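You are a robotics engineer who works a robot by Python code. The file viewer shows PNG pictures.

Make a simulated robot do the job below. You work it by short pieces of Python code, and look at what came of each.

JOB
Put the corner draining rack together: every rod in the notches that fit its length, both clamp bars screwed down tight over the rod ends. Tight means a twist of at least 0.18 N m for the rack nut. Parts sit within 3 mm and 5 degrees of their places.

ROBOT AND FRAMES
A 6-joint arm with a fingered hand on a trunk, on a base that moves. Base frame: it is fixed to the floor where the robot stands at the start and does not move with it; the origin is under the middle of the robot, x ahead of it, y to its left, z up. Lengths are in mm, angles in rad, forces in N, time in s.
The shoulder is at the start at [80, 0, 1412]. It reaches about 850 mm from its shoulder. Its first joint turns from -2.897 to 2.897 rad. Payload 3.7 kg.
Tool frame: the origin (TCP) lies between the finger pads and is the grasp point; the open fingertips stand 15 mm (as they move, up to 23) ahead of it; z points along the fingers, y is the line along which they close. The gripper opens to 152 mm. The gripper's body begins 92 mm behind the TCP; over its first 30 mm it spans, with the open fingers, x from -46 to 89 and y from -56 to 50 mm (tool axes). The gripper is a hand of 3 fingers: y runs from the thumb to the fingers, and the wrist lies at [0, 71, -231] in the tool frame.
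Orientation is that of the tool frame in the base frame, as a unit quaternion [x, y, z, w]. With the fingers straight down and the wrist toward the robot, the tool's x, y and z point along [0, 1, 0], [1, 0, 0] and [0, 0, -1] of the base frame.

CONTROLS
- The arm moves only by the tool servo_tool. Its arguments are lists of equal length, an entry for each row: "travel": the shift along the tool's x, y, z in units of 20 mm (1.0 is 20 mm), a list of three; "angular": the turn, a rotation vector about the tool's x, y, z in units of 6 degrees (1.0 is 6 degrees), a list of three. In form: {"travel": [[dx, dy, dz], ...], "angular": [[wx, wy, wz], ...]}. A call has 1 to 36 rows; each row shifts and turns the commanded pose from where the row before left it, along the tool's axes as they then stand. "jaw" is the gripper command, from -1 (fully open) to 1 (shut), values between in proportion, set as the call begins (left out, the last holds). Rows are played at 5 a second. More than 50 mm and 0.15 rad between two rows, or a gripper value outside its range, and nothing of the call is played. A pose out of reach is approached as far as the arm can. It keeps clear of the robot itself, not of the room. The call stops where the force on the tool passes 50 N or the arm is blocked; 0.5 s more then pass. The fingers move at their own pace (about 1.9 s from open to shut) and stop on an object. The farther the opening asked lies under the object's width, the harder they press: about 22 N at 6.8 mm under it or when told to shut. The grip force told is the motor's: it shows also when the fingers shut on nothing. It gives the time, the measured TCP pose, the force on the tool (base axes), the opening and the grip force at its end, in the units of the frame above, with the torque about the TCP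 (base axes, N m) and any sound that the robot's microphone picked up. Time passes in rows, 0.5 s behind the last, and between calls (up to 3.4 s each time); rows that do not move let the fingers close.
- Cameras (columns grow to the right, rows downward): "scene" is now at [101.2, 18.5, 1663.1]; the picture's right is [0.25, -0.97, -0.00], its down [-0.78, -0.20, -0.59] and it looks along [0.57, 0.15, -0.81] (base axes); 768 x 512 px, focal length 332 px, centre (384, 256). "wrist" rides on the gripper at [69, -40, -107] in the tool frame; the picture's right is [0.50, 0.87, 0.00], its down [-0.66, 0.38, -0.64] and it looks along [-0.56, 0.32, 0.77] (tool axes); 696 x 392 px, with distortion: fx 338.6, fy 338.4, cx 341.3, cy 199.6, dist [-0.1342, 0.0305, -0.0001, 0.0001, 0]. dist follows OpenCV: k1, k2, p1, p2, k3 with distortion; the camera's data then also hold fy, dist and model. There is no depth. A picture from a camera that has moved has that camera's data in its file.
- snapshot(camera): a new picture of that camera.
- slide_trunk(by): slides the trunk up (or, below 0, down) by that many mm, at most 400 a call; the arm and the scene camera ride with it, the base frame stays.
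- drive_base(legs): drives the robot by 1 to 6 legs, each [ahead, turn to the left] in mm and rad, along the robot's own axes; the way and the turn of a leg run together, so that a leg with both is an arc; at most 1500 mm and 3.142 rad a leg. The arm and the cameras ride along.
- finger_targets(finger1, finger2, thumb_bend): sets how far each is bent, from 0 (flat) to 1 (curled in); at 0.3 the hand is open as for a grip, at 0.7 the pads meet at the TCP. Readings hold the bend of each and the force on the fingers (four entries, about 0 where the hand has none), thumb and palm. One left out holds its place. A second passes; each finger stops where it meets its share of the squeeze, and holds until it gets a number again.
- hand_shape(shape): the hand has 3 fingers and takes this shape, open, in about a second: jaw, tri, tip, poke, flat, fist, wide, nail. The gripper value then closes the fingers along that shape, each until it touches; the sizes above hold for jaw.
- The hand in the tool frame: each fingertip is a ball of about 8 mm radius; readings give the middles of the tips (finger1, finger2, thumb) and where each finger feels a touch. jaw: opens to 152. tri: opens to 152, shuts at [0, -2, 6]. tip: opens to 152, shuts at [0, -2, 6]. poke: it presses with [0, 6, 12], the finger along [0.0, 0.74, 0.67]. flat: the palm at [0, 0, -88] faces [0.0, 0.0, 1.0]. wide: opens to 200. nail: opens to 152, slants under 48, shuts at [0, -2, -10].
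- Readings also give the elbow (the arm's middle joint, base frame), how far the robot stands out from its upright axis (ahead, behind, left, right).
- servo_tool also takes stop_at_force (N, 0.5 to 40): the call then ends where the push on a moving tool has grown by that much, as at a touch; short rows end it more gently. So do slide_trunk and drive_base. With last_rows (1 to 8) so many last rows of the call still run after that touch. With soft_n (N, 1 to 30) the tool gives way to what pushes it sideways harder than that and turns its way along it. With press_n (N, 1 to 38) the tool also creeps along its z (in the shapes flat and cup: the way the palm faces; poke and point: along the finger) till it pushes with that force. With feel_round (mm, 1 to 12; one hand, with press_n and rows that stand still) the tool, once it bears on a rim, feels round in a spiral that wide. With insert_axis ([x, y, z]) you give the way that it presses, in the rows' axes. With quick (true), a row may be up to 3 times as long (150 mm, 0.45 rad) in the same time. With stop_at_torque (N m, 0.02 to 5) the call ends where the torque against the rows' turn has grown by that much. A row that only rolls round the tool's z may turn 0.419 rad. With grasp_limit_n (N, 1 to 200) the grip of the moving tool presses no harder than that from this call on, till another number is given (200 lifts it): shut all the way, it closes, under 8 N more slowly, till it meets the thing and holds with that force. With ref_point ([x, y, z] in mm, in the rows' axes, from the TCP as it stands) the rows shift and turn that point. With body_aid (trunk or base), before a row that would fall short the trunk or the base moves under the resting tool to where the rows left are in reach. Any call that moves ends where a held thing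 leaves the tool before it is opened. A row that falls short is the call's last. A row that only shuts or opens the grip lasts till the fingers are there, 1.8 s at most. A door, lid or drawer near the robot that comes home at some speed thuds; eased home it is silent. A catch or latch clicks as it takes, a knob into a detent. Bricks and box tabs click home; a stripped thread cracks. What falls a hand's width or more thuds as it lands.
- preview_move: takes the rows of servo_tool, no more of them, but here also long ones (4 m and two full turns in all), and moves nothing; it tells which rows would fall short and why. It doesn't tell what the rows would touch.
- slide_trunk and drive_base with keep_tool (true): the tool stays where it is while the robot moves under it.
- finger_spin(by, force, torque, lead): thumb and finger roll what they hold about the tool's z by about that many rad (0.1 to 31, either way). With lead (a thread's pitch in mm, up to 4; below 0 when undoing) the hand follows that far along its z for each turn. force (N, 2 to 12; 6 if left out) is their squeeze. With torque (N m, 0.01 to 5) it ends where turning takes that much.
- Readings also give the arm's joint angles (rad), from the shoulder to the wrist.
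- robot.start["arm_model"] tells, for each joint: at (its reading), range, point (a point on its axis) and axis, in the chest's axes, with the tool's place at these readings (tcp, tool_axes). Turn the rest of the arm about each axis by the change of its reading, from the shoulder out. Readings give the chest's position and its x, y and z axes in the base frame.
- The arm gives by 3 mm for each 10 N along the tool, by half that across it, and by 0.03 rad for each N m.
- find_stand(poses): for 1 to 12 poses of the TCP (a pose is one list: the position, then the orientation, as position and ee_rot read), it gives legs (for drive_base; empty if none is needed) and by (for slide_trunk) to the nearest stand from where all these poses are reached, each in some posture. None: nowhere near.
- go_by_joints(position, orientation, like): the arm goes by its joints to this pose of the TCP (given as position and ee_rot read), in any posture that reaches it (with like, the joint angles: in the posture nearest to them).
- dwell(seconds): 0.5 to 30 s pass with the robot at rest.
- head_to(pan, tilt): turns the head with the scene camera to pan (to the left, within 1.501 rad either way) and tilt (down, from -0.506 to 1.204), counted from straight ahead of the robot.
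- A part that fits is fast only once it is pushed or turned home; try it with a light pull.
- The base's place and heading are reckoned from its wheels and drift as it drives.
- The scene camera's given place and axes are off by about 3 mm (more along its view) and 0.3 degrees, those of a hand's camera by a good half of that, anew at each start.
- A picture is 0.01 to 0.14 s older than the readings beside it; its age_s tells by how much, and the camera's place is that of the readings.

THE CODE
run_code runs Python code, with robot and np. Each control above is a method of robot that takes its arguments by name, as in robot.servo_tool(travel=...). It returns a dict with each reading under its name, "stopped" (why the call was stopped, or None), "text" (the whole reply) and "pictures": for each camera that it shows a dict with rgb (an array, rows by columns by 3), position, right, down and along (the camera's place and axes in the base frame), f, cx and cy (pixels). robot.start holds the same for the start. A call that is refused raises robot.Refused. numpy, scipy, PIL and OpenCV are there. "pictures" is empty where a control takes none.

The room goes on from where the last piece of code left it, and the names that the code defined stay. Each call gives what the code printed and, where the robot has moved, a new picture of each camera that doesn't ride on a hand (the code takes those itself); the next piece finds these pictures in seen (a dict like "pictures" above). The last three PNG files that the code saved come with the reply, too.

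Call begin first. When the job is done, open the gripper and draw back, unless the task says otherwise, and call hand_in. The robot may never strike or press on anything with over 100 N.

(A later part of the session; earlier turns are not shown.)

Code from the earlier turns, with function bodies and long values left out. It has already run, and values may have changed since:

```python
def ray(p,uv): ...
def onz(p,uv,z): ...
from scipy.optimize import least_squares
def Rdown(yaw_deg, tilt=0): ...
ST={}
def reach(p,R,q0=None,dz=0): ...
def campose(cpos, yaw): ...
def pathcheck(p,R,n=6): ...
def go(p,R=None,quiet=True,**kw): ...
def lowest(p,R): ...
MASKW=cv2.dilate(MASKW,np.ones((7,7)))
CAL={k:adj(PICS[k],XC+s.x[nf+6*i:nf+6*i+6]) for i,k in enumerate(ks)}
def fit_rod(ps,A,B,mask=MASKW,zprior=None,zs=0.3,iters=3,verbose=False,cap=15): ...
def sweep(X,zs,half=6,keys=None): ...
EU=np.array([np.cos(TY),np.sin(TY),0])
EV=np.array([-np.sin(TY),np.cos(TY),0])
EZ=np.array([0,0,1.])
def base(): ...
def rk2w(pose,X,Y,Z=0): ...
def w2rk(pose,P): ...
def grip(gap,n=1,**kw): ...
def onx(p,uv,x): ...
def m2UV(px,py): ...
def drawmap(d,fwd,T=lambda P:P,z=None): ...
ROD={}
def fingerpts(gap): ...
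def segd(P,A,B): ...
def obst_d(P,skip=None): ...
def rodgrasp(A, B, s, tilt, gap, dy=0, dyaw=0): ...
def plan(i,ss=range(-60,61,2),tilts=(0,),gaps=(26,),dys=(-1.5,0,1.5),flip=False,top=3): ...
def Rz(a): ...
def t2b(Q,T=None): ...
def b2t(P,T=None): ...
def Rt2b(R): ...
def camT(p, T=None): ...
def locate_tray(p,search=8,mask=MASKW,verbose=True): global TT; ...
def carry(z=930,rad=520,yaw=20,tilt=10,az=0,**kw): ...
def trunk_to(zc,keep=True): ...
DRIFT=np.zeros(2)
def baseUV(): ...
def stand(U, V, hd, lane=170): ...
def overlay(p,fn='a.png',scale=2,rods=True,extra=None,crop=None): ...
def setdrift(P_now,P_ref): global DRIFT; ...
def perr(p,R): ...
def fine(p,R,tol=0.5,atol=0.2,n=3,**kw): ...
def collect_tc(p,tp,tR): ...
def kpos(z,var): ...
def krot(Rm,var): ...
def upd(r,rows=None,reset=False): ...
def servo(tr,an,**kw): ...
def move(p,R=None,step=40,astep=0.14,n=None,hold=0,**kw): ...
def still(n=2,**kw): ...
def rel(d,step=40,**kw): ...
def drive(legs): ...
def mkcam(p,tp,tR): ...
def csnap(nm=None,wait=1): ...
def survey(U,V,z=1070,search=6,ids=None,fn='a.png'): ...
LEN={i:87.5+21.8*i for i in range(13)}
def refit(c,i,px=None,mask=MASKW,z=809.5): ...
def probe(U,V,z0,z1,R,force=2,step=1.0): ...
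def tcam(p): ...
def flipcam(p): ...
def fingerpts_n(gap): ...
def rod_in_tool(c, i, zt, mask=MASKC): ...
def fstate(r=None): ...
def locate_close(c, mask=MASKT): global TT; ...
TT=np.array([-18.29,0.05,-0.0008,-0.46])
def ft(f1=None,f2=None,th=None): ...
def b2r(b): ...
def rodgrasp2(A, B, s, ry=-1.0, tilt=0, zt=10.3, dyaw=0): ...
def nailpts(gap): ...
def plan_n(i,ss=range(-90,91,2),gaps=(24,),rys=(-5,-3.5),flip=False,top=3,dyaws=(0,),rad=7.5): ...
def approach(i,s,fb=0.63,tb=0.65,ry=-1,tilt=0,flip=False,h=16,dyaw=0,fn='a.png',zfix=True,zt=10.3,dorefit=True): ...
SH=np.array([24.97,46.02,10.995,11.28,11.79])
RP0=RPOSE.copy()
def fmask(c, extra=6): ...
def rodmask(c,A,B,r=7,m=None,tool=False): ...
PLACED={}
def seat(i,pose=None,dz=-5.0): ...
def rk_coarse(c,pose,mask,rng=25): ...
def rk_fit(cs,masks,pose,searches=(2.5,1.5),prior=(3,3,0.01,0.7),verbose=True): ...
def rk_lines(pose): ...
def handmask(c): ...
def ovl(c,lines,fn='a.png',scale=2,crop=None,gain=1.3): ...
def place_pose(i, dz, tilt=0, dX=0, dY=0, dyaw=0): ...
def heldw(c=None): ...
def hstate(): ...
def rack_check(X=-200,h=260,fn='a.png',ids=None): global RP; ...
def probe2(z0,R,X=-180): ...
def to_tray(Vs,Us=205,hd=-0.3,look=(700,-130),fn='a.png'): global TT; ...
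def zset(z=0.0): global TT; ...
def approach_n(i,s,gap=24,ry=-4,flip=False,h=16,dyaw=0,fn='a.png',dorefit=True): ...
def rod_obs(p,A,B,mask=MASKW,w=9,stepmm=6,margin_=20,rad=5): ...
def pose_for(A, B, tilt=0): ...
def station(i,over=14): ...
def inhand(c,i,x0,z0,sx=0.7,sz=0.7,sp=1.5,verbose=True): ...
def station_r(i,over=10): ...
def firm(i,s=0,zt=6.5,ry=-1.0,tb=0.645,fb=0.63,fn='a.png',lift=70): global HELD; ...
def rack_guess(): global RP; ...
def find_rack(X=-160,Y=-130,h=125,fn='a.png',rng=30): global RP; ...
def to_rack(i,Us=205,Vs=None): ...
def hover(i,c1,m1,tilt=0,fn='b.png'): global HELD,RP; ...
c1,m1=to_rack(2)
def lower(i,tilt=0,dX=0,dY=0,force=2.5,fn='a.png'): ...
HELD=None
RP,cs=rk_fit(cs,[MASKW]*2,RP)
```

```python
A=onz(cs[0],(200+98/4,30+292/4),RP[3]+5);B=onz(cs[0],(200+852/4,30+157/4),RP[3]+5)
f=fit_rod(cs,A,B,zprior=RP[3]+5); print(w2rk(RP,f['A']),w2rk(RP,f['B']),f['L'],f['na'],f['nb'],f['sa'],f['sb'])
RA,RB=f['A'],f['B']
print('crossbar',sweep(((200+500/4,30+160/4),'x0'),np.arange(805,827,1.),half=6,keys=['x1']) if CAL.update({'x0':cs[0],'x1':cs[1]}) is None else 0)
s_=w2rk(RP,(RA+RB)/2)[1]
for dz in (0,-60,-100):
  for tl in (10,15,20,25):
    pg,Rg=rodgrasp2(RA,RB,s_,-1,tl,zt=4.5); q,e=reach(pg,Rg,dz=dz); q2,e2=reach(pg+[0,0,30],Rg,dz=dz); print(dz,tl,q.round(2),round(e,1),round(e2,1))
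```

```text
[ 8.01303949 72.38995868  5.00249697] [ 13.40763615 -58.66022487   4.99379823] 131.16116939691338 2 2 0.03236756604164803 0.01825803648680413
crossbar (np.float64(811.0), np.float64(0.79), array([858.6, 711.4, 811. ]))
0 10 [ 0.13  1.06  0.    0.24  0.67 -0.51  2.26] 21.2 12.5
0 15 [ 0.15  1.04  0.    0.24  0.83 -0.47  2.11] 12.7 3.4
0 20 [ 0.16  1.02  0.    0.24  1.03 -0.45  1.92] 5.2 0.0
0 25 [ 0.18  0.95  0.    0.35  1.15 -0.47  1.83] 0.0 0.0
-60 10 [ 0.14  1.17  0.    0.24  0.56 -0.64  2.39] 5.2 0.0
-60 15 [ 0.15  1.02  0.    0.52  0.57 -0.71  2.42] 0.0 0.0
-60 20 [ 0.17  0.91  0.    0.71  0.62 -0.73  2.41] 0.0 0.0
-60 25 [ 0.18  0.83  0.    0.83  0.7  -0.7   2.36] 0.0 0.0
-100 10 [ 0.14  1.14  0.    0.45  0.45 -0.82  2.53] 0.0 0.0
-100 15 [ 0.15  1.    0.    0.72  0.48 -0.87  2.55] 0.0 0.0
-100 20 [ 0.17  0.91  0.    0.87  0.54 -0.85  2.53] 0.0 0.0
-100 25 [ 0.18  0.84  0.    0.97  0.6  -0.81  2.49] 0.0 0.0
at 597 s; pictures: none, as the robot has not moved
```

```python
go(rk2w(RP,-70,0,70),Rdown(np.degrees(RP[2]),12)); upd(robot.hand_shape(shape='tip')); grip(30)
trunk_to(1190); ST['vp']+=2
def firmAB(i,A,B,s=0,zt=4.5,ry=-0.5,tilt=0,tb=0.645,fb=0.63,fn='a.png',lift=70,look=True,zmax=6.5,th=0.72):
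    global HELD
    if ST['r']['shape'] not in('tip','fingers'):
        upd(robot.hand_shape(shape='tip')); grip(30)
    still(1,grasp_limit_n=200)
    ft(fb,fb,tb); still(1)
    pg,Rg=rodgrasp2(A,B,s,ry,tilt,zt=zt)
    if np.linalg.norm((ST['p']-pg)[:2])>12:
        zc=pg[2]+38
        if ST['p'][2]<zc: rel([0,0,zc-ST['p'][2]])
        go([pg[0],pg[1],zc],Rg)
    go(pg+[0,0,17],Rg,step=15); c=csnap(wait=2)
    if look:
        # sideways correction from the close view, heights kept
        a=(B-A)/np.linalg.norm(B-A); n=np.cross(EZ,a); n/=np.linalg.norm(n)
        ob=rod_obs(c,A,B,fmask(c,2),stepmm=3)
        if len(ob)>=6:
            t=np.array([o[3] for o in ob]); o_=ob[0][0]; d=np.array([o[1] for o in ob]); cr=np.cross(d,a); cr/=np.linalg.norm(cr,axis=1)[:,None]
            e=-((A-o_)*cr).sum(1)/(cr@n); L=np.linalg.norm(B-A)
            s_=least_squares(lambda x:np.r_[(x[0]+x[1]*(t/L-0.5)-e)/0.3,x[1]/5],[0,0],loss='soft_l1').x
            A=A+n*(s_[0]-s_[1]/2);B=B+n*(s_[0]+s_[1]/2); print('side fix',s_.round(2),len(ob))
            pg,Rg=rodgrasp2(A,B,s,ry,tilt,zt=zt); move(pg+[0,0,15],Rg,hold=1)
        else: print('no close fix')
    move(pg,Rg,step=1.5,stop_at_force=2); fstate()
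    if 'stopped in' in ST['r']['text']: rel([0,0,0.5])
    c=csnap()
    loc=[ST['R'].T@(P-ST['p']) for P in (A,B)]; x0=(loc[0][0]+loc[1][0])/2; z0=loc[0][2]+(loc[1][2]-loc[0][2])*(-loc[0][0])/(loc[1][0]-loc[0][0])
    print('rod in tool',np.round(loc,1).tolist())
    if z0>zmax:
        print('too high, not closing'); ovl(c,[],fn or 'a.png'); return None
    ft(th=th); still(2); fstate()
    if ST['r']['finger forces'][4]<12:
        print('weak grip'); ovl(csnap(),[],fn or 'a.png'); return None
    rel([0,0,6],step=2); rel([0,0,lift-6],step=12,hold=3); fstate()
    HELD=[np.array([l[0],1.2,l[2]]) for l in loc]
    c=csnap(); HELD=inhand(c,i,x0,z0); ST['x0']=x0;ST['z0']=z0
    if fn: ovl(c,[[heldw(c)[0]+(heldw(c)[1]-heldw(c)[0])*t for t in np.linspace(0,1,20)]],fn)
    return c
c=firmAB(2,RA,RB,s_,tilt=12,lift=28)
```

```text
trunk None [74.0, 767.3, 1192.5] [761.8, 685.9, 896.7]
side fix [-0.53 -0.25] 12
z 836.3 F [0.2, -0.2, 0.1] T [0.0, -0.02, -0.03] gap 21.2 ff 0.1 [0.0, 0.1, 0.0, 0.1, 0.0, 0.1] [[19.3, 11.0, 5.6], [-18.4, 11.1, 6.1], [0.6, -19.7, 6.2]] None  []
rod in tool [[-71.6, -0.9, 4.3], [59.6, -0.6, 4.8]]
z 836.1 F [0.08, -0.33, -0.14] T [0.02, 0.01, -0.01] gap 9.2 ff 0.2 [0.0, 0.1, 0.0, 0.0, 0.1, 0.0] [[17.5, 11.6, 6.0], [-18.8, 11.0, 5.8], [-0.4, -4.5, 5.8]] None  []
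weak grip
at 615 s; pictures: scene, a.png
```

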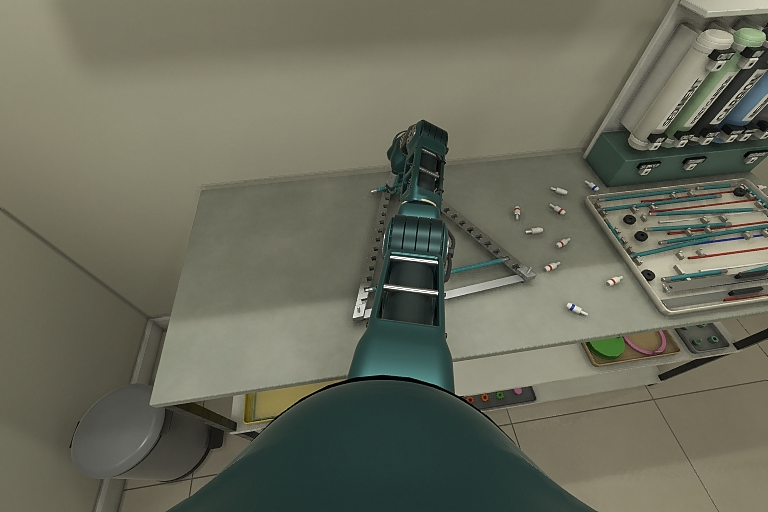

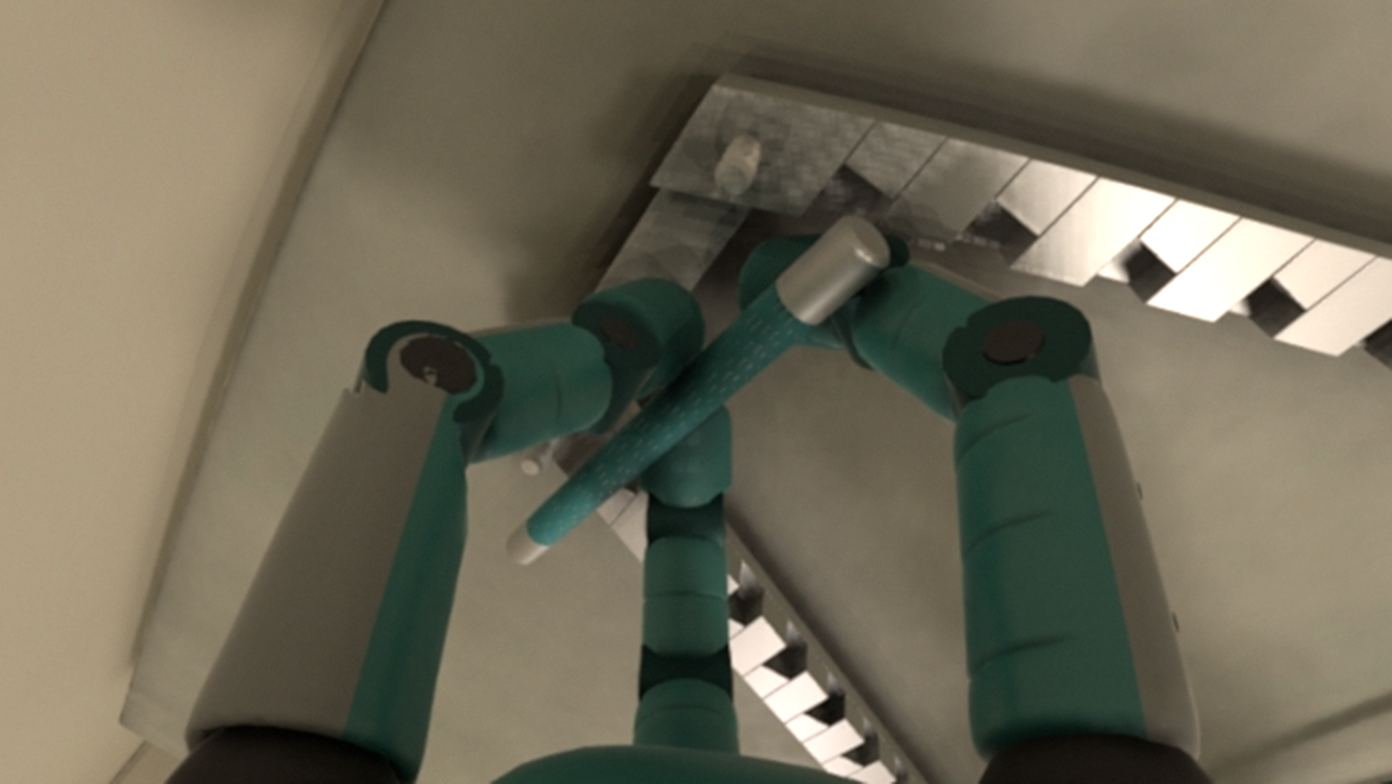

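```python
c=csnap(); tc=tcam(c)
oA,dA=ray(tc,(541/2,528/2)); oB,dB=ray(tc,(799/2,301/2))
# width of the rod at the right cap gives the range there
w=np.linalg.norm(np.array([777,281])-np.array([820,323]))/2; rB=338*10/w/ (dB@tc['along'])
PB=oB+dB*rB
sol=least_squares(lambda t:np.linalg.norm(oA+dA*t[0]-PB)-101,[170]); PA=oA+dA*sol.x[0]
a=(PB-PA)/101; E=[PA-15*a,PB+15*a]; print(np.round(E,1)); print(w2rk(RP,np.array([c['tp']+c['tR']@e for e in E])).round(1)); print(w2rk(RP,ST['p']))
```

```text
[[-86.7  -3.1   9.9]
 [ 41.7   8.4 -13.2]]
[[ 10.2  87.9  -0.2]
 [ -0.7 -41.   20.5]]
[8.59126903 1.11024213 9.16509073]
at 615 s; pictures: scene
```

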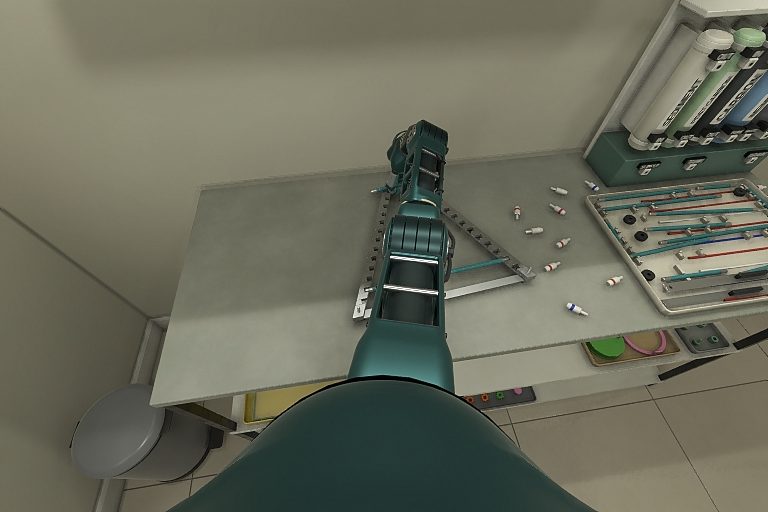

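```python
still(1,grasp_limit_n=8)
for t in (0.70,0.685,0.67,0.65,0.635):
    ft(th=t); fstate()
c=csnap(); ovl(c,[])
```

```text
z 836.1 F [-0.06, 0.05, -0.12] T [0.01, 0.03, 0.02] gap 11.1 ff 0.2 [0.0, 0.1, 0.0, 0.0, 0.1, 0.1] [[17.5, 11.6, 6.0], [-18.8, 11.0, 5.8], [-0.1, -8.4, 5.6]] None  []
z 836.1 F [-0.33, -0.3, -0.29] T [-0.01, -0.01, 0.01] gap 14.2 ff 0.3 [0.1, 0.0, 0.1, 0.0, 0.0, 0.0] [[17.5, 11.6, 6.0], [-18.8, 11.0, 5.8], [0.3, -12.9, 6.1]] None  []
z 836.1 F [-0.09, 0.0, -0.43] T [-0.03, -0.01, -0.01] gap 16.2 ff 0.1 [0.1, 0.1, 0.0, 0.1, 0.1, 0.0] [[17.5, 11.6, 6.0], [-18.8, 11.0, 5.8], [-0.1, -13.4, 5.7]] None  []
z 836.1 F [0.02, -0.11, -0.12] T [0.01, -0.04, 0.05] gap 18.5 ff 0.1 [0.0, 0.0, 0.0, 0.1, 0.0, 0.1] [[17.5, 11.6, 6.0], [-18.8, 11.0, 5.8], [0.1, -17.5, 5.8]] None  []
z 836.1 F [0.28, -0.15, -0.19] T [-0.03, 0.02, -0.01] gap 22.2 ff 0.1 [0.0, 0.0, 0.0, 0.0, 0.0, 0.0] [[17.5, 11.6, 6.0], [-18.8, 11.0, 5.8], [-0.7, -20.1, 6.0]] None  []
at 620 s; pictures: scene, a.png
```

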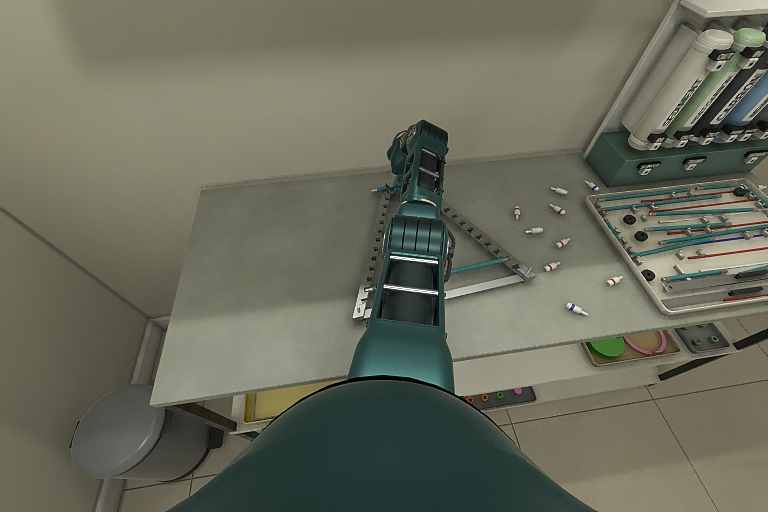

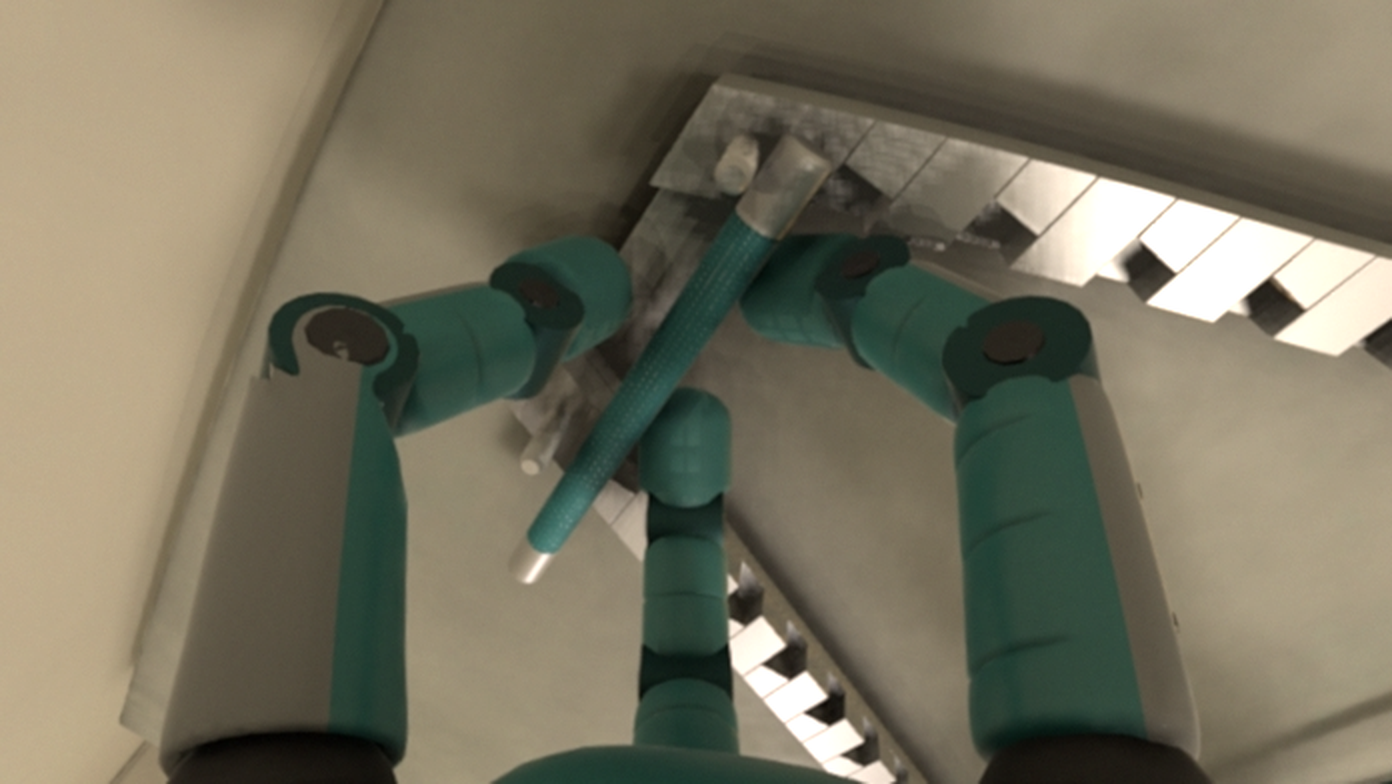

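```python
rel([0,0,1.5],hold=2); c=csnap()
A=onz(c,(520/2,580/2),RP[3]+5); B=onz(c,(808/2,145/2),RP[3]+5)
f=fit_rod([c],A,B,np.zeros((392,696),np.uint8),zprior=RP[3]+5); print(f['L'],f['na'],f['nb'],w2rk(RP,f['A']),w2rk(RP,f['B']))
loc=[ST['R'].T@(P-ST['p']) for P in (f['A'],f['B'])]; print(np.round(loc,1))
ft(th=0.70); fstate()
for k in range(4): still(10); fstate()
```

```text
139.54812857856513 0 1 [ 6.41536799 95.4147387   5.00004883] [ 13.32704349 -43.96212068   5.00003247]
[[-94.4  -0.8   5.4]
 [ 45.1  -1.8   6.1]]
z 837.4 F [-0.11, 0.19, -0.1] T [0.0, 0.02, 0.01] gap 14.3 ff 4.6 [2.0, 1.9, 0.0, 0.1, 4.2, 0.0] [[18.5, 10.9, 7.0], [-19.8, 11.0, 6.1], [0.1, -10.4, 8.9]] [[19.1, 4.1, 4.6], [-20.1, 4.4, 5.4], [-0.2, -5.0, 6.3]]  []
z 837.4 F [-0.28, 0.05, 0.0] T [-0.01, 0.03, 0.03] gap 14.3 ff 7.9 [3.8, 4.2, 0.1, 0.0, 8.1, 0.1] [[20.1, 11.2, 6.0], [-18.8, 10.3, 6.9], [0.6, -10.3, 6.8]] [[19.7, 5.0, 4.7], [-18.7, 4.7, 6.3], [0.1, -5.1, 6.0]]  []
z 837.4 F [-0.12, -0.08, 0.05] T [0.02, 0.0, 0.02] gap 14.3 ff 8.0 [3.7, 4.1, 0.0, 0.0, 8.2, 0.0] [[20.1, 11.2, 6.0], [-18.8, 10.3, 6.9], [0.6, -10.3, 6.8]] [[19.6, 5.0, 4.6], [-18.5, 4.8, 5.7], [-0.2, -4.7, 6.3]]  []
z 837.4 F [-0.05, -0.13, 0.04] T [-0.03, 0.0, 0.0] gap 14.3 ff 8.1 [3.7, 4.2, 0.1, 0.1, 8.1, 0.0] [[20.1, 11.2, 6.0], [-18.8, 10.3, 6.9], [0.6, -10.3, 6.8]] [[20.8, 4.8, 4.8], [-18.3, 5.6, 6.7], [0.9, -5.1, 6.1]]  []
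z 837.4 F [-0.29, -0.11, 0.18] T [0.03, 0.02, 0.04] gap 14.3 ff 7.6 [3.7, 4.2, 0.0, 0.1, 8.2, 0.0] [[20.1, 11.2, 6.0], [-18.8, 10.3, 6.9], [0.6, -10.3, 6.8]] [[19.8, 4.8, 4.2], [-18.7, 5.2, 6.1], [0.6, -4.7, 5.2]]  []
at 631 s; pictures: scene
```

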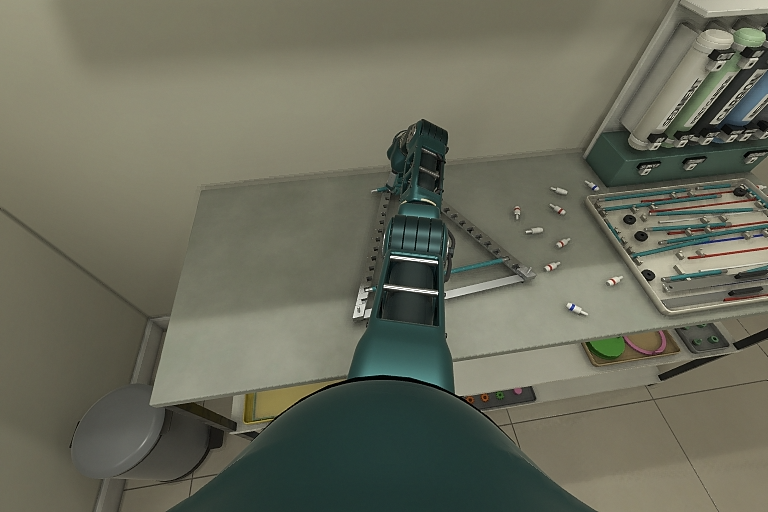

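```python
HELD=[np.array([-86,0.5,5.3]),np.array([45.1,0.5,5.8])]; ST['x0']=-20.4; ST['z0']=5.6
rel([0,0,6],step=2,hold=2); fstate(); rel([0,0,6],step=3,hold=2); fstate()
c=csnap(); HELD=inhand(c,2,ST['x0'],ST['z0'],sp=1)
p,R=place_pose(2,14,12); go(p,R,step=8); fstate(); c2=csnap(wait=2); m2=handmask(c2)
RP,(c2a,)=rk_fit([c2],[m2],RP,prior=(1,1,0.002,0.7))
HELD=inhand(c2,2,ST['x0'],ST['z0'],sp=1); hstate()
ovl(c2a,rk_lines(RP)+[[heldw(c2)[0]+(heldw(c2)[1]-heldw(c2)[0])*t for t in np.linspace(0,1,20)]])
```

```text
z 843.7 F [-0.31, 0.22, 0.03] T [-0.01, 0.03, 0.02] gap 14.3 ff 8.1 [3.6, 4.2, 0.0, 0.0, 8.2, 0.1] [[20.1, 11.2, 6.0], [-18.8, 10.3, 6.9], [0.6, -10.3, 6.8]] [[20.3, 5.1, 5.4], [-18.9, 5.5, 6.0], [0.1, -4.4, 5.5]]  []
z 849.5 F [-0.22, -0.12, -0.35] T [0.02, 0.02, 0.02] gap 14.3 ff 7.5 [3.5, 4.2, 0.1, 0.0, 8.1, 0.0] [[20.1, 11.2, 6.0], [-18.8, 10.3, 6.9], [0.6, -10.3, 6.8]] [[20.4, 4.9, 5.1], [-18.2, 4.2, 5.6], [0.4, -4.1, 5.6]]  []
inhand [-86.    0.9   5.4] [45.1  1.3  5.6] n 16 x [18. 99.] ends [-1, 1] res 0.24 [ 0.1 -0.1 -0.1 -0.2 -0.   0.   0. ]
z 846.7 F [-0.2, -0.7, 0.1] T [0.0, 0.01, -0.02] gap 14.3 ff 8.3 [3.6, 4.3, 0.0, 0.0, 8.0, 0.0] [[20.1, 11.2, 6.0], [-18.8, 10.3, 6.9], [0.6, -10.3, 6.8]] [[19.3, 4.5, 4.4], [-19.7, 5.3, 6.1], [-0.2, -4.5, 5.2]]  []
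rack [830.2549, 704.7433, 0.2367, 826.5435] d [-0.461, 0.54, -0.001, -0.566] [21] res 0.13
inhand [-86.1   0.8   5.6] [45.   1.5  5.5] n 16 x [18. 99.] ends [-1, 1] res 0.32 [ 0.1 -0.2  0.  -0.  -0.1  0.   0. ]
[[-49.5, 65.1, 14.9], [-49.8, -66.0, 14.7]] F [-0.01, 0.12, 0.21] T [-0.01, 0.0, 0.02] ff 8.5   []
at 636 s; pictures: scene, a.png
```

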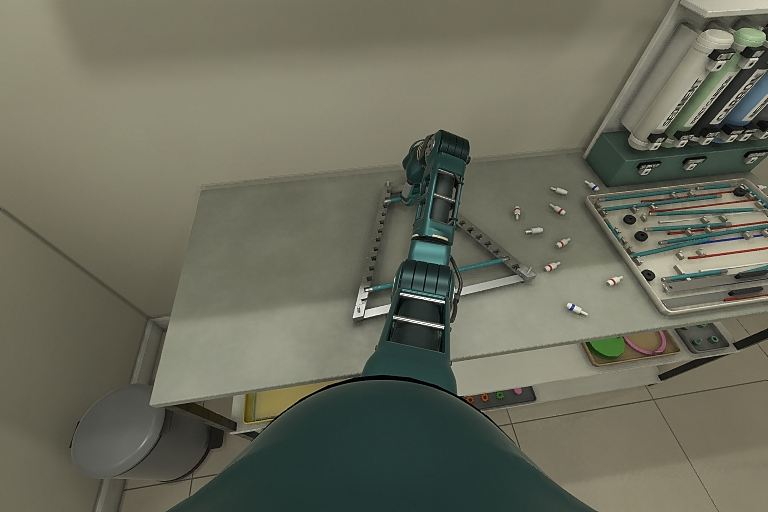

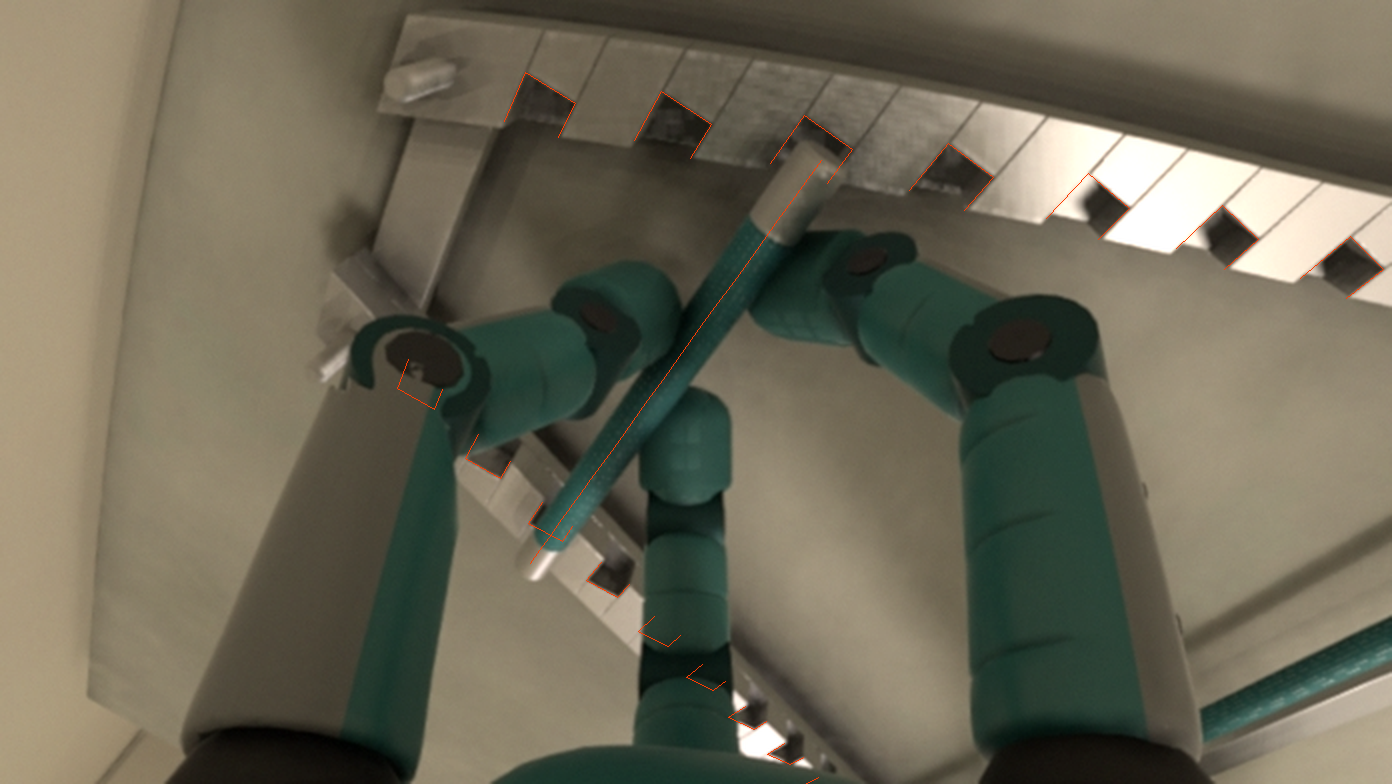

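```python
print(lower(2,12,force=2)); fstate()
```

```text
[[-49.4, 65.2, -6.6], [-49.4, -65.9, -6.6]] F [0.41, -0.05, 1.49] T [-0.01, 0.0, -0.03] ff 7.6   []
-6.306377673063082
z 825.7 F [0.41, -0.05, 1.49] T [-0.01, 0.0, -0.03] gap 14.2 ff 7.6 [3.5, 4.0, 0.0, 0.0, 8.2, 0.0] [[20.1, 10.7, 6.3], [-18.8, 10.3, 6.9], [0.6, -10.3, 6.8]] [[19.9, 5.6, 5.6], [-18.6, 5.5, 6.2], [-0.3, -3.4, 6.3]]  []
at 641 s; pictures: scene, a.png
```

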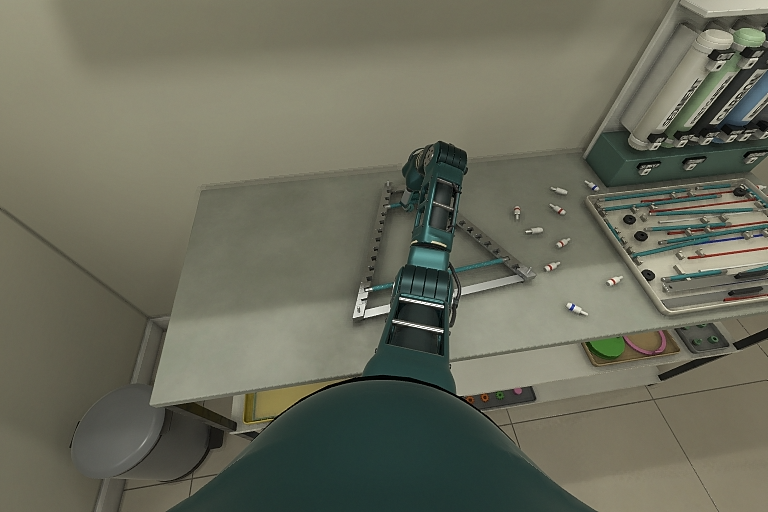

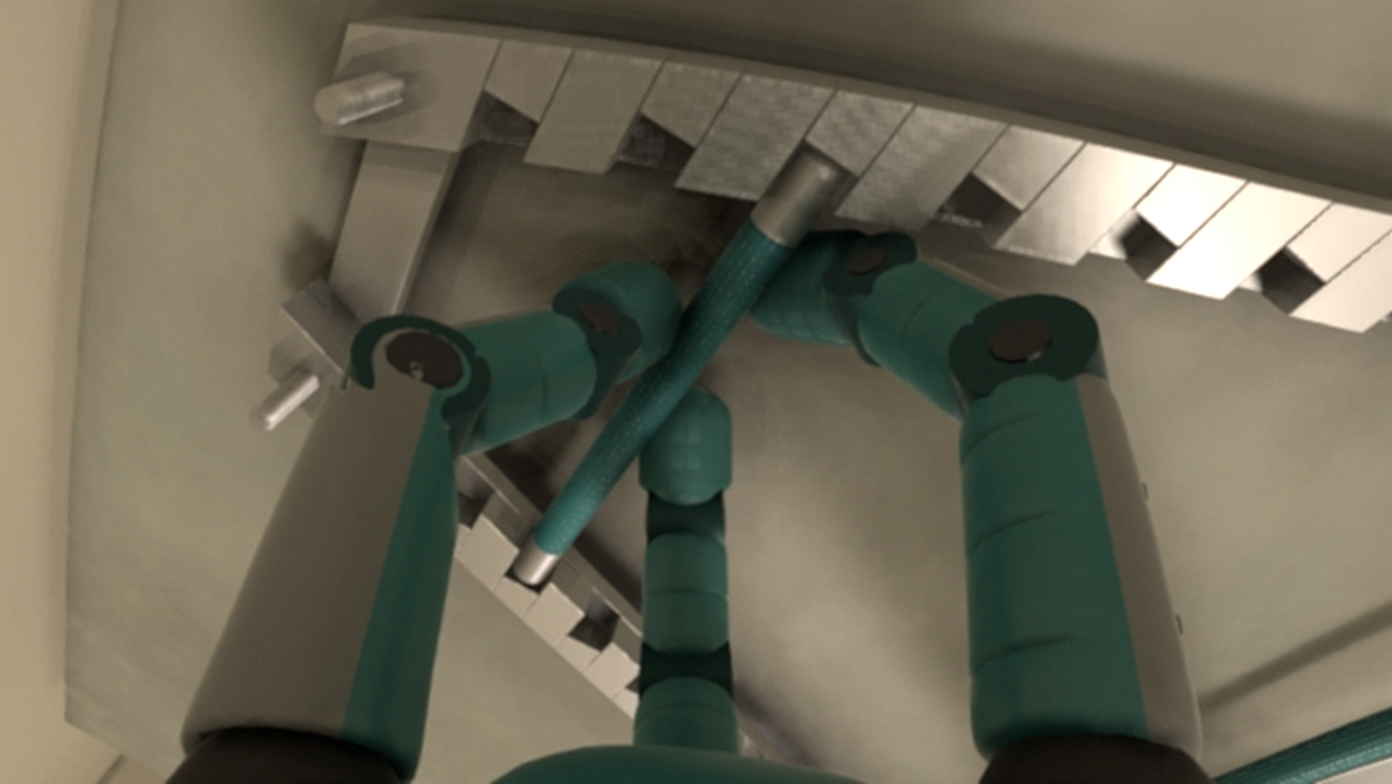

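```python
def release(i,tb=0.655,up=60):
    global HELD
    ft(th=tb); still(1); fstate()
    y=ST['R'][:,1]*[1,1,0]
    rel(y*1.2+[0,0,1.0]); zt=-ST['R'][:,2]*0.5+[0,0,0.5]
    rel(zt*18,step=4); rel([0,0,up-18]); HELD=None; PLACED[i]=True; ROD.pop(i,None)
release(2)
def carry(z=930,rad=520,yaw=20,tilt=10,az=0,**kw):
    b=base(); a=b[2]+np.radians(az)
    return go([b[0]+rad*np.cos(a),b[1]+rad*np.sin(a),z],Rdown(np.degrees(a)+yaw,tilt),**kw)
go(rk2w(RP,-130,0,75),Rdown(np.degrees(RP[2]),12)); trunk_to(1290)
def seat(i,pose=None,dz=-5.0):
    pose=RP if pose is None else pose
    return rk2w(pose,-i*SH[0],LEN[i]/2,dz),rk2w(pose,-i*SH[0],-LEN[i]/2,dz)
def rack_check(X=-200,h=260,fn='a.png',ids=None):
    if ST['r']['shape']!='wide': upd(robot.hand_shape(shape='wide'))
    global RP
    p,R=campose(rk2w(RP,X,0,h),np.degrees(RP[2])-5); go(p,R); c=csnap(wait=2)
    RP,(ca,)=rk_fit([c],[MASKW],RP)
    for i in (ids or sorted(PLACED)):
        A,B=seat(i,dz=-5); f=fit_rod([ca],A,B,zprior=RP[3]-5)
        if f: print(i,'want X',round(-i*SH[0],1),w2rk(RP,f['A']).round(1),w2rk(RP,f['B']).round(1),f['na'],f['nb'],'L',round(f['L'],1),'w',round(f['w'],2))
    if fn: ovl(ca,[],fn)
    return ca
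c=rack_check(-130,300,'b.png')
setdrift(np.r_[RP[:2],0],np.r_[RP0[:2],0])
def to_tray(Vs,Us=205,hd=-0.3,look=(700,-130),fn='a.png'):
    global TT,DRIFT
    if ST['p'][2]<880: rel([0,0,890-ST['p'][2]])
    carry(); dV=abs(baseUV()[1]-Vs)
    if dV>400: DRIFT=DRIFT+[-15,8]
    stand(Us,Vs,hd)
    d=DRIFT[0]*EU+DRIFT[1]*EV; TT[:2]=d[:2]
    c=survey(look[0],look[1],search=25,fn=fn); print('base',baseUV().round()); return c
c=to_tray(70,look=(750,-130))
for i in (9,6,10,7,12,8): refit(c,i)
```

```text
z 825.8 F [-1.54, -0.69, -0.84] T [0.0, 0.0, 0.02] gap 16.2 ff 1.2 [1.4, 1.1, 0.0, 0.0, 0.0, 0.1] [[16.8, 10.7, 5.7], [-15.8, 10.1, 6.5], [-0.4, -15.7, 6.0]] [[16.6, 2.8, 3.1], [-16.9, 3.5, 4.5], None]  []
trunk None [74.9, 766.3, 1289.5] [704.5, 674.5, 902.0]
rack [830.8631, 704.4326, 0.2386, 826.9138] d [0.608, -0.311, 0.002, 0.37] [80] res 0.09
11 want X -274.7 [-274.2  164.7   -5. ] [-274.4 -164.6   -5. ] 1 1 L 329.3 w 9.54
stand [203.  65.] -0.294
tray 22 / 23 [-4.58427e+01 -2.00040e+00  2.16000e-02 -7.04000e-02] res px 0.18
tray 22 / 22 [-4.58729e+01 -1.96270e+00  2.12000e-02 -7.24000e-02] res px 0.15
base [195.  73.]
rod 9 [793.5 -18.6 809.5] [ 767.5 -301.1  809.5] moved [-0.  -0.1 -0. ] [ 0.2  0.  -0. ] L 283.7 41 1 1 9.3
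rod 6 [748.1  22.  809.5] [ 733.1 -195.2  809.5] moved [-0.2 -0.3  0. ] [ 0.3  0.1 -0. ] L 217.6 30 1 1 9.5
rod 10 [704.9  12.  809.5] [ 714.  -293.5  809.5] moved [-0.2  0.8  0. ] [0.  0.6 0. ] L 305.6 42 1 1 9.4
rod 7 [677.5 117.  809.5] [ 699.6 -122.1  809.5] moved [-0.1  0.7  0. ] [-0.   0.7  0. ] L 239.4 21 0 1 9.4
rod 12 [826.5 104.  809.5] [ 826.2 -245.   809.5] moved [-0.1  0.1 -0. ] [ 0.2 -0.3  0. ] L 349.0 50 1 1 9.2
rod 8 [859.7  82.3 809.5] [ 860.1 -179.3  809.5] moved [-0.   0.2 -0. ] [ 0.3 -0.2  0. ] L 261.6 37 1 1 9.3
at 671 s; pictures: scene, b.png, a.png
```

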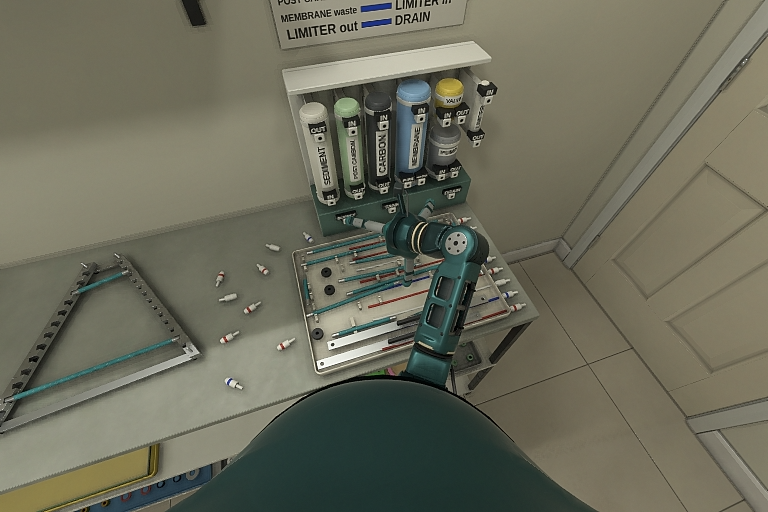

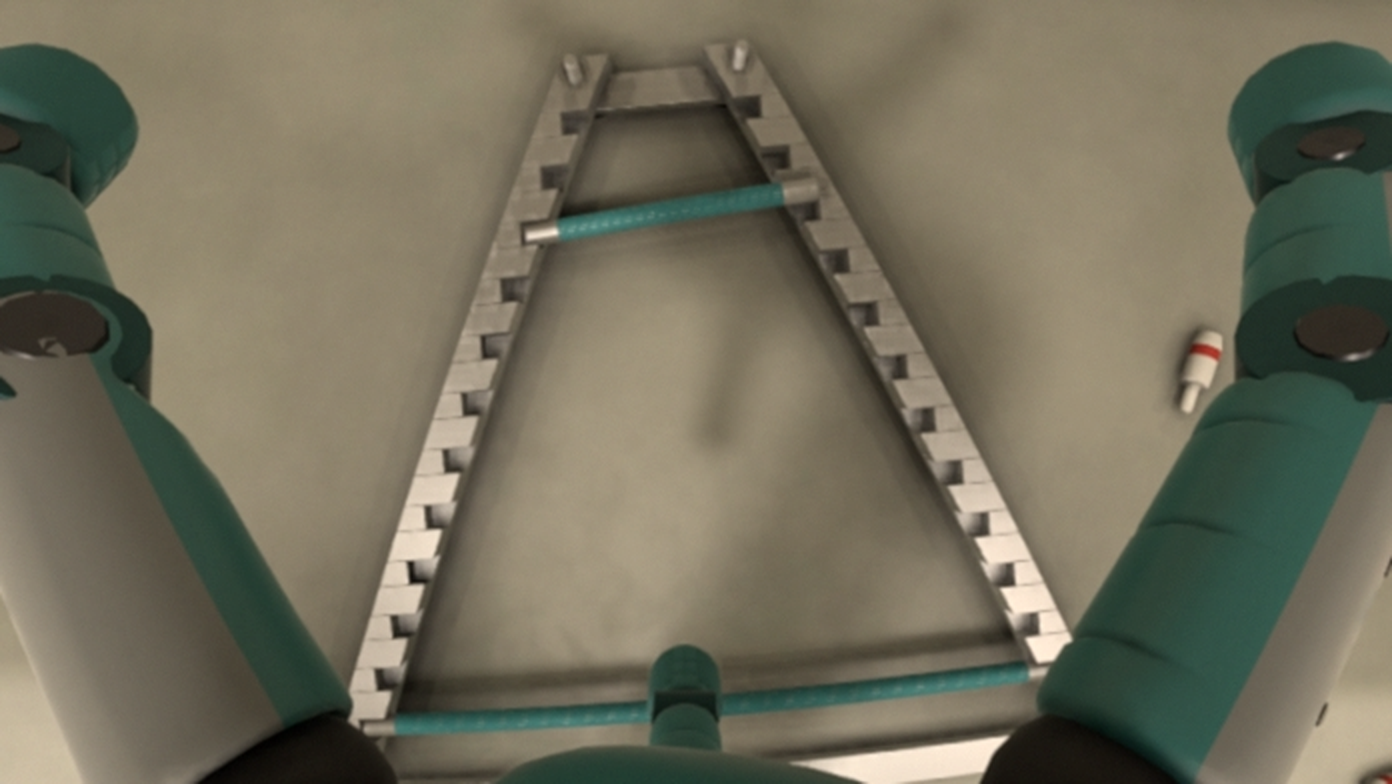

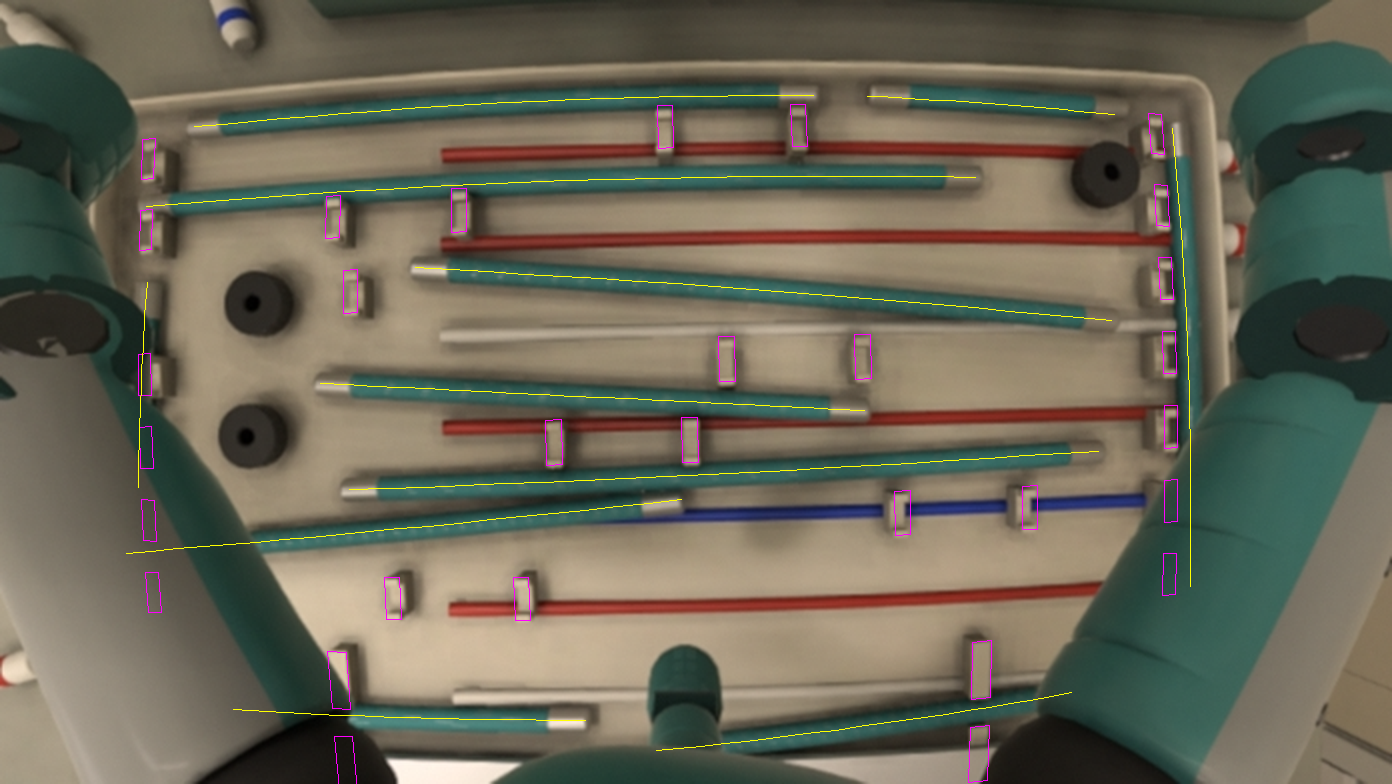

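```python
def sidefix(c,A,B,mask=None):
    a=(B-A)/np.linalg.norm(B-A); n=np.cross(EZ,a); n/=np.linalg.norm(n)
    ob=rod_obs(c,A,B,fmask(c,2) if mask is None else mask,stepmm=3)
    if len(ob)<6: print('no close fix'); return A,B
    t=np.array([o[3] for o in ob]); o_=ob[0][0]; d=np.array([o[1] for o in ob]); cr=np.cross(d,a); cr/=np.linalg.norm(cr,axis=1)[:,None]
    e=-((A-o_)*cr).sum(1)/(cr@n); L=np.linalg.norm(B-A)
    s_=least_squares(lambda x:np.r_[(x[0]+x[1]*(t/L-0.5)-e)/0.3,x[1]/5],[0,0],loss='soft_l1').x
    print('side fix',s_.round(2),len(ob))
    return A+n*(s_[0]-s_[1]/2),B+n*(s_[0]+s_[1]/2)
def setshape(sh,gap):
    if ST['r']['shape']!=sh:
        if ST['p'][2]<860: rel([0,0,865-ST['p'][2]])
        upd(robot.hand_shape(shape=sh))
    grip(gap); still(2)
def floorpick(i,s,shape='tip',gap=25,ry=-1.5,press=4,limit=5,lift=22,flip=False,dyaw=0,fn='a.png',follow=0):
    global HELD
    setshape(shape,gap); zt=10.5 if shape=='tip' else -7.5
    A,B=[t2b(P) for P in (ROD[i][::-1] if flip else ROD[i])]
    pg,Rg=rodgrasp2(A,B,s,ry,zt=zt,dyaw=dyaw)
    if np.linalg.norm((ST['p']-pg)[:2])>12 or ST['R'][2,2]>-0.98:
        zc=max(865,min(ST['p'][2],890))
        if ST['p'][2]<zc: rel([0,0,zc-ST['p'][2]])
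        go([pg[0],pg[1],zc],Rg)
    go(pg+[0,0,22],Rg); c=csnap(wait=2)
    if dyaw==0: A,B=sidefix(c,A,B)
    else: A,B=sidefix(c,A,B)
    pg,Rg=rodgrasp2(A,B,s,ry,zt=zt,dyaw=dyaw); move(pg+[0,0,18],Rg,hold=1)
    move(pg+[0,0,2],Rg,step=2.5,stop_at_force=3)
    if 'stopped in' in ST['r']['text']:
        print('early touch'); fstate(); ovl(csnap(),[],fn); return False
    still(6,press_n=press); fstate()
    still(8,press_n=press,jaw=1,grasp_limit_n=limit); fstate()
    ST['pick']=(A,B,ST['p'].copy(),ST['R'].copy())
    loc=[ST['R'].T@(P-ST['p']) for P in (A,B)]
    r=rel([0,0,lift],step=8,hold=2); fstate()
    ok=not r['stopped']
    if ok: still(5); fstate(); ok=ST['r']['finger_gap']>4.5
    c=csnap(wait=0)
    if ok and dyaw==0:
        x0=(loc[0][0]+loc[1][0])/2; HELD=[np.array([l[0],-5.5,zt]) for l in loc]; HELD=inhand(c,i,x0,zt,sp=3); ST['x0']=x0;ST['z0']=zt
        ovl(c,[[heldw(c)[0]+(heldw(c)[1]-heldw(c)[0])*t for t in np.linspace(0,1,20)]],fn)
    else: ovl(c,[],fn)
    return ok
print(floorpick(9,5,press=6))
```

```text
side fix [ 0.19 -0.04] 54
early touch
z 826.8 F [1.5, 1.0, 0.5] T [-0.02, 0.0, 0.04] gap 23.6 ff 0.1 [1.7, 0.1, 0.0, 0.1, 0.0, 0.1] [[16.3, 9.8, 6.3], [-18.6, 9.4, 5.9], [0.1, -21.8, 6.2]] [[25.8, 15.4, 6.6], None, None] stopped in row 7: the force on the tool changed by as much as was asked; the commanded pose now lies on the row's line, as far along as the tool got ["stopped in row 7: the force on the tool changed by as much as was asked; the commanded pose now lies on the row's line, as far along as the tool got"]
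False
at 682 s; pictures: scene, a.png
```

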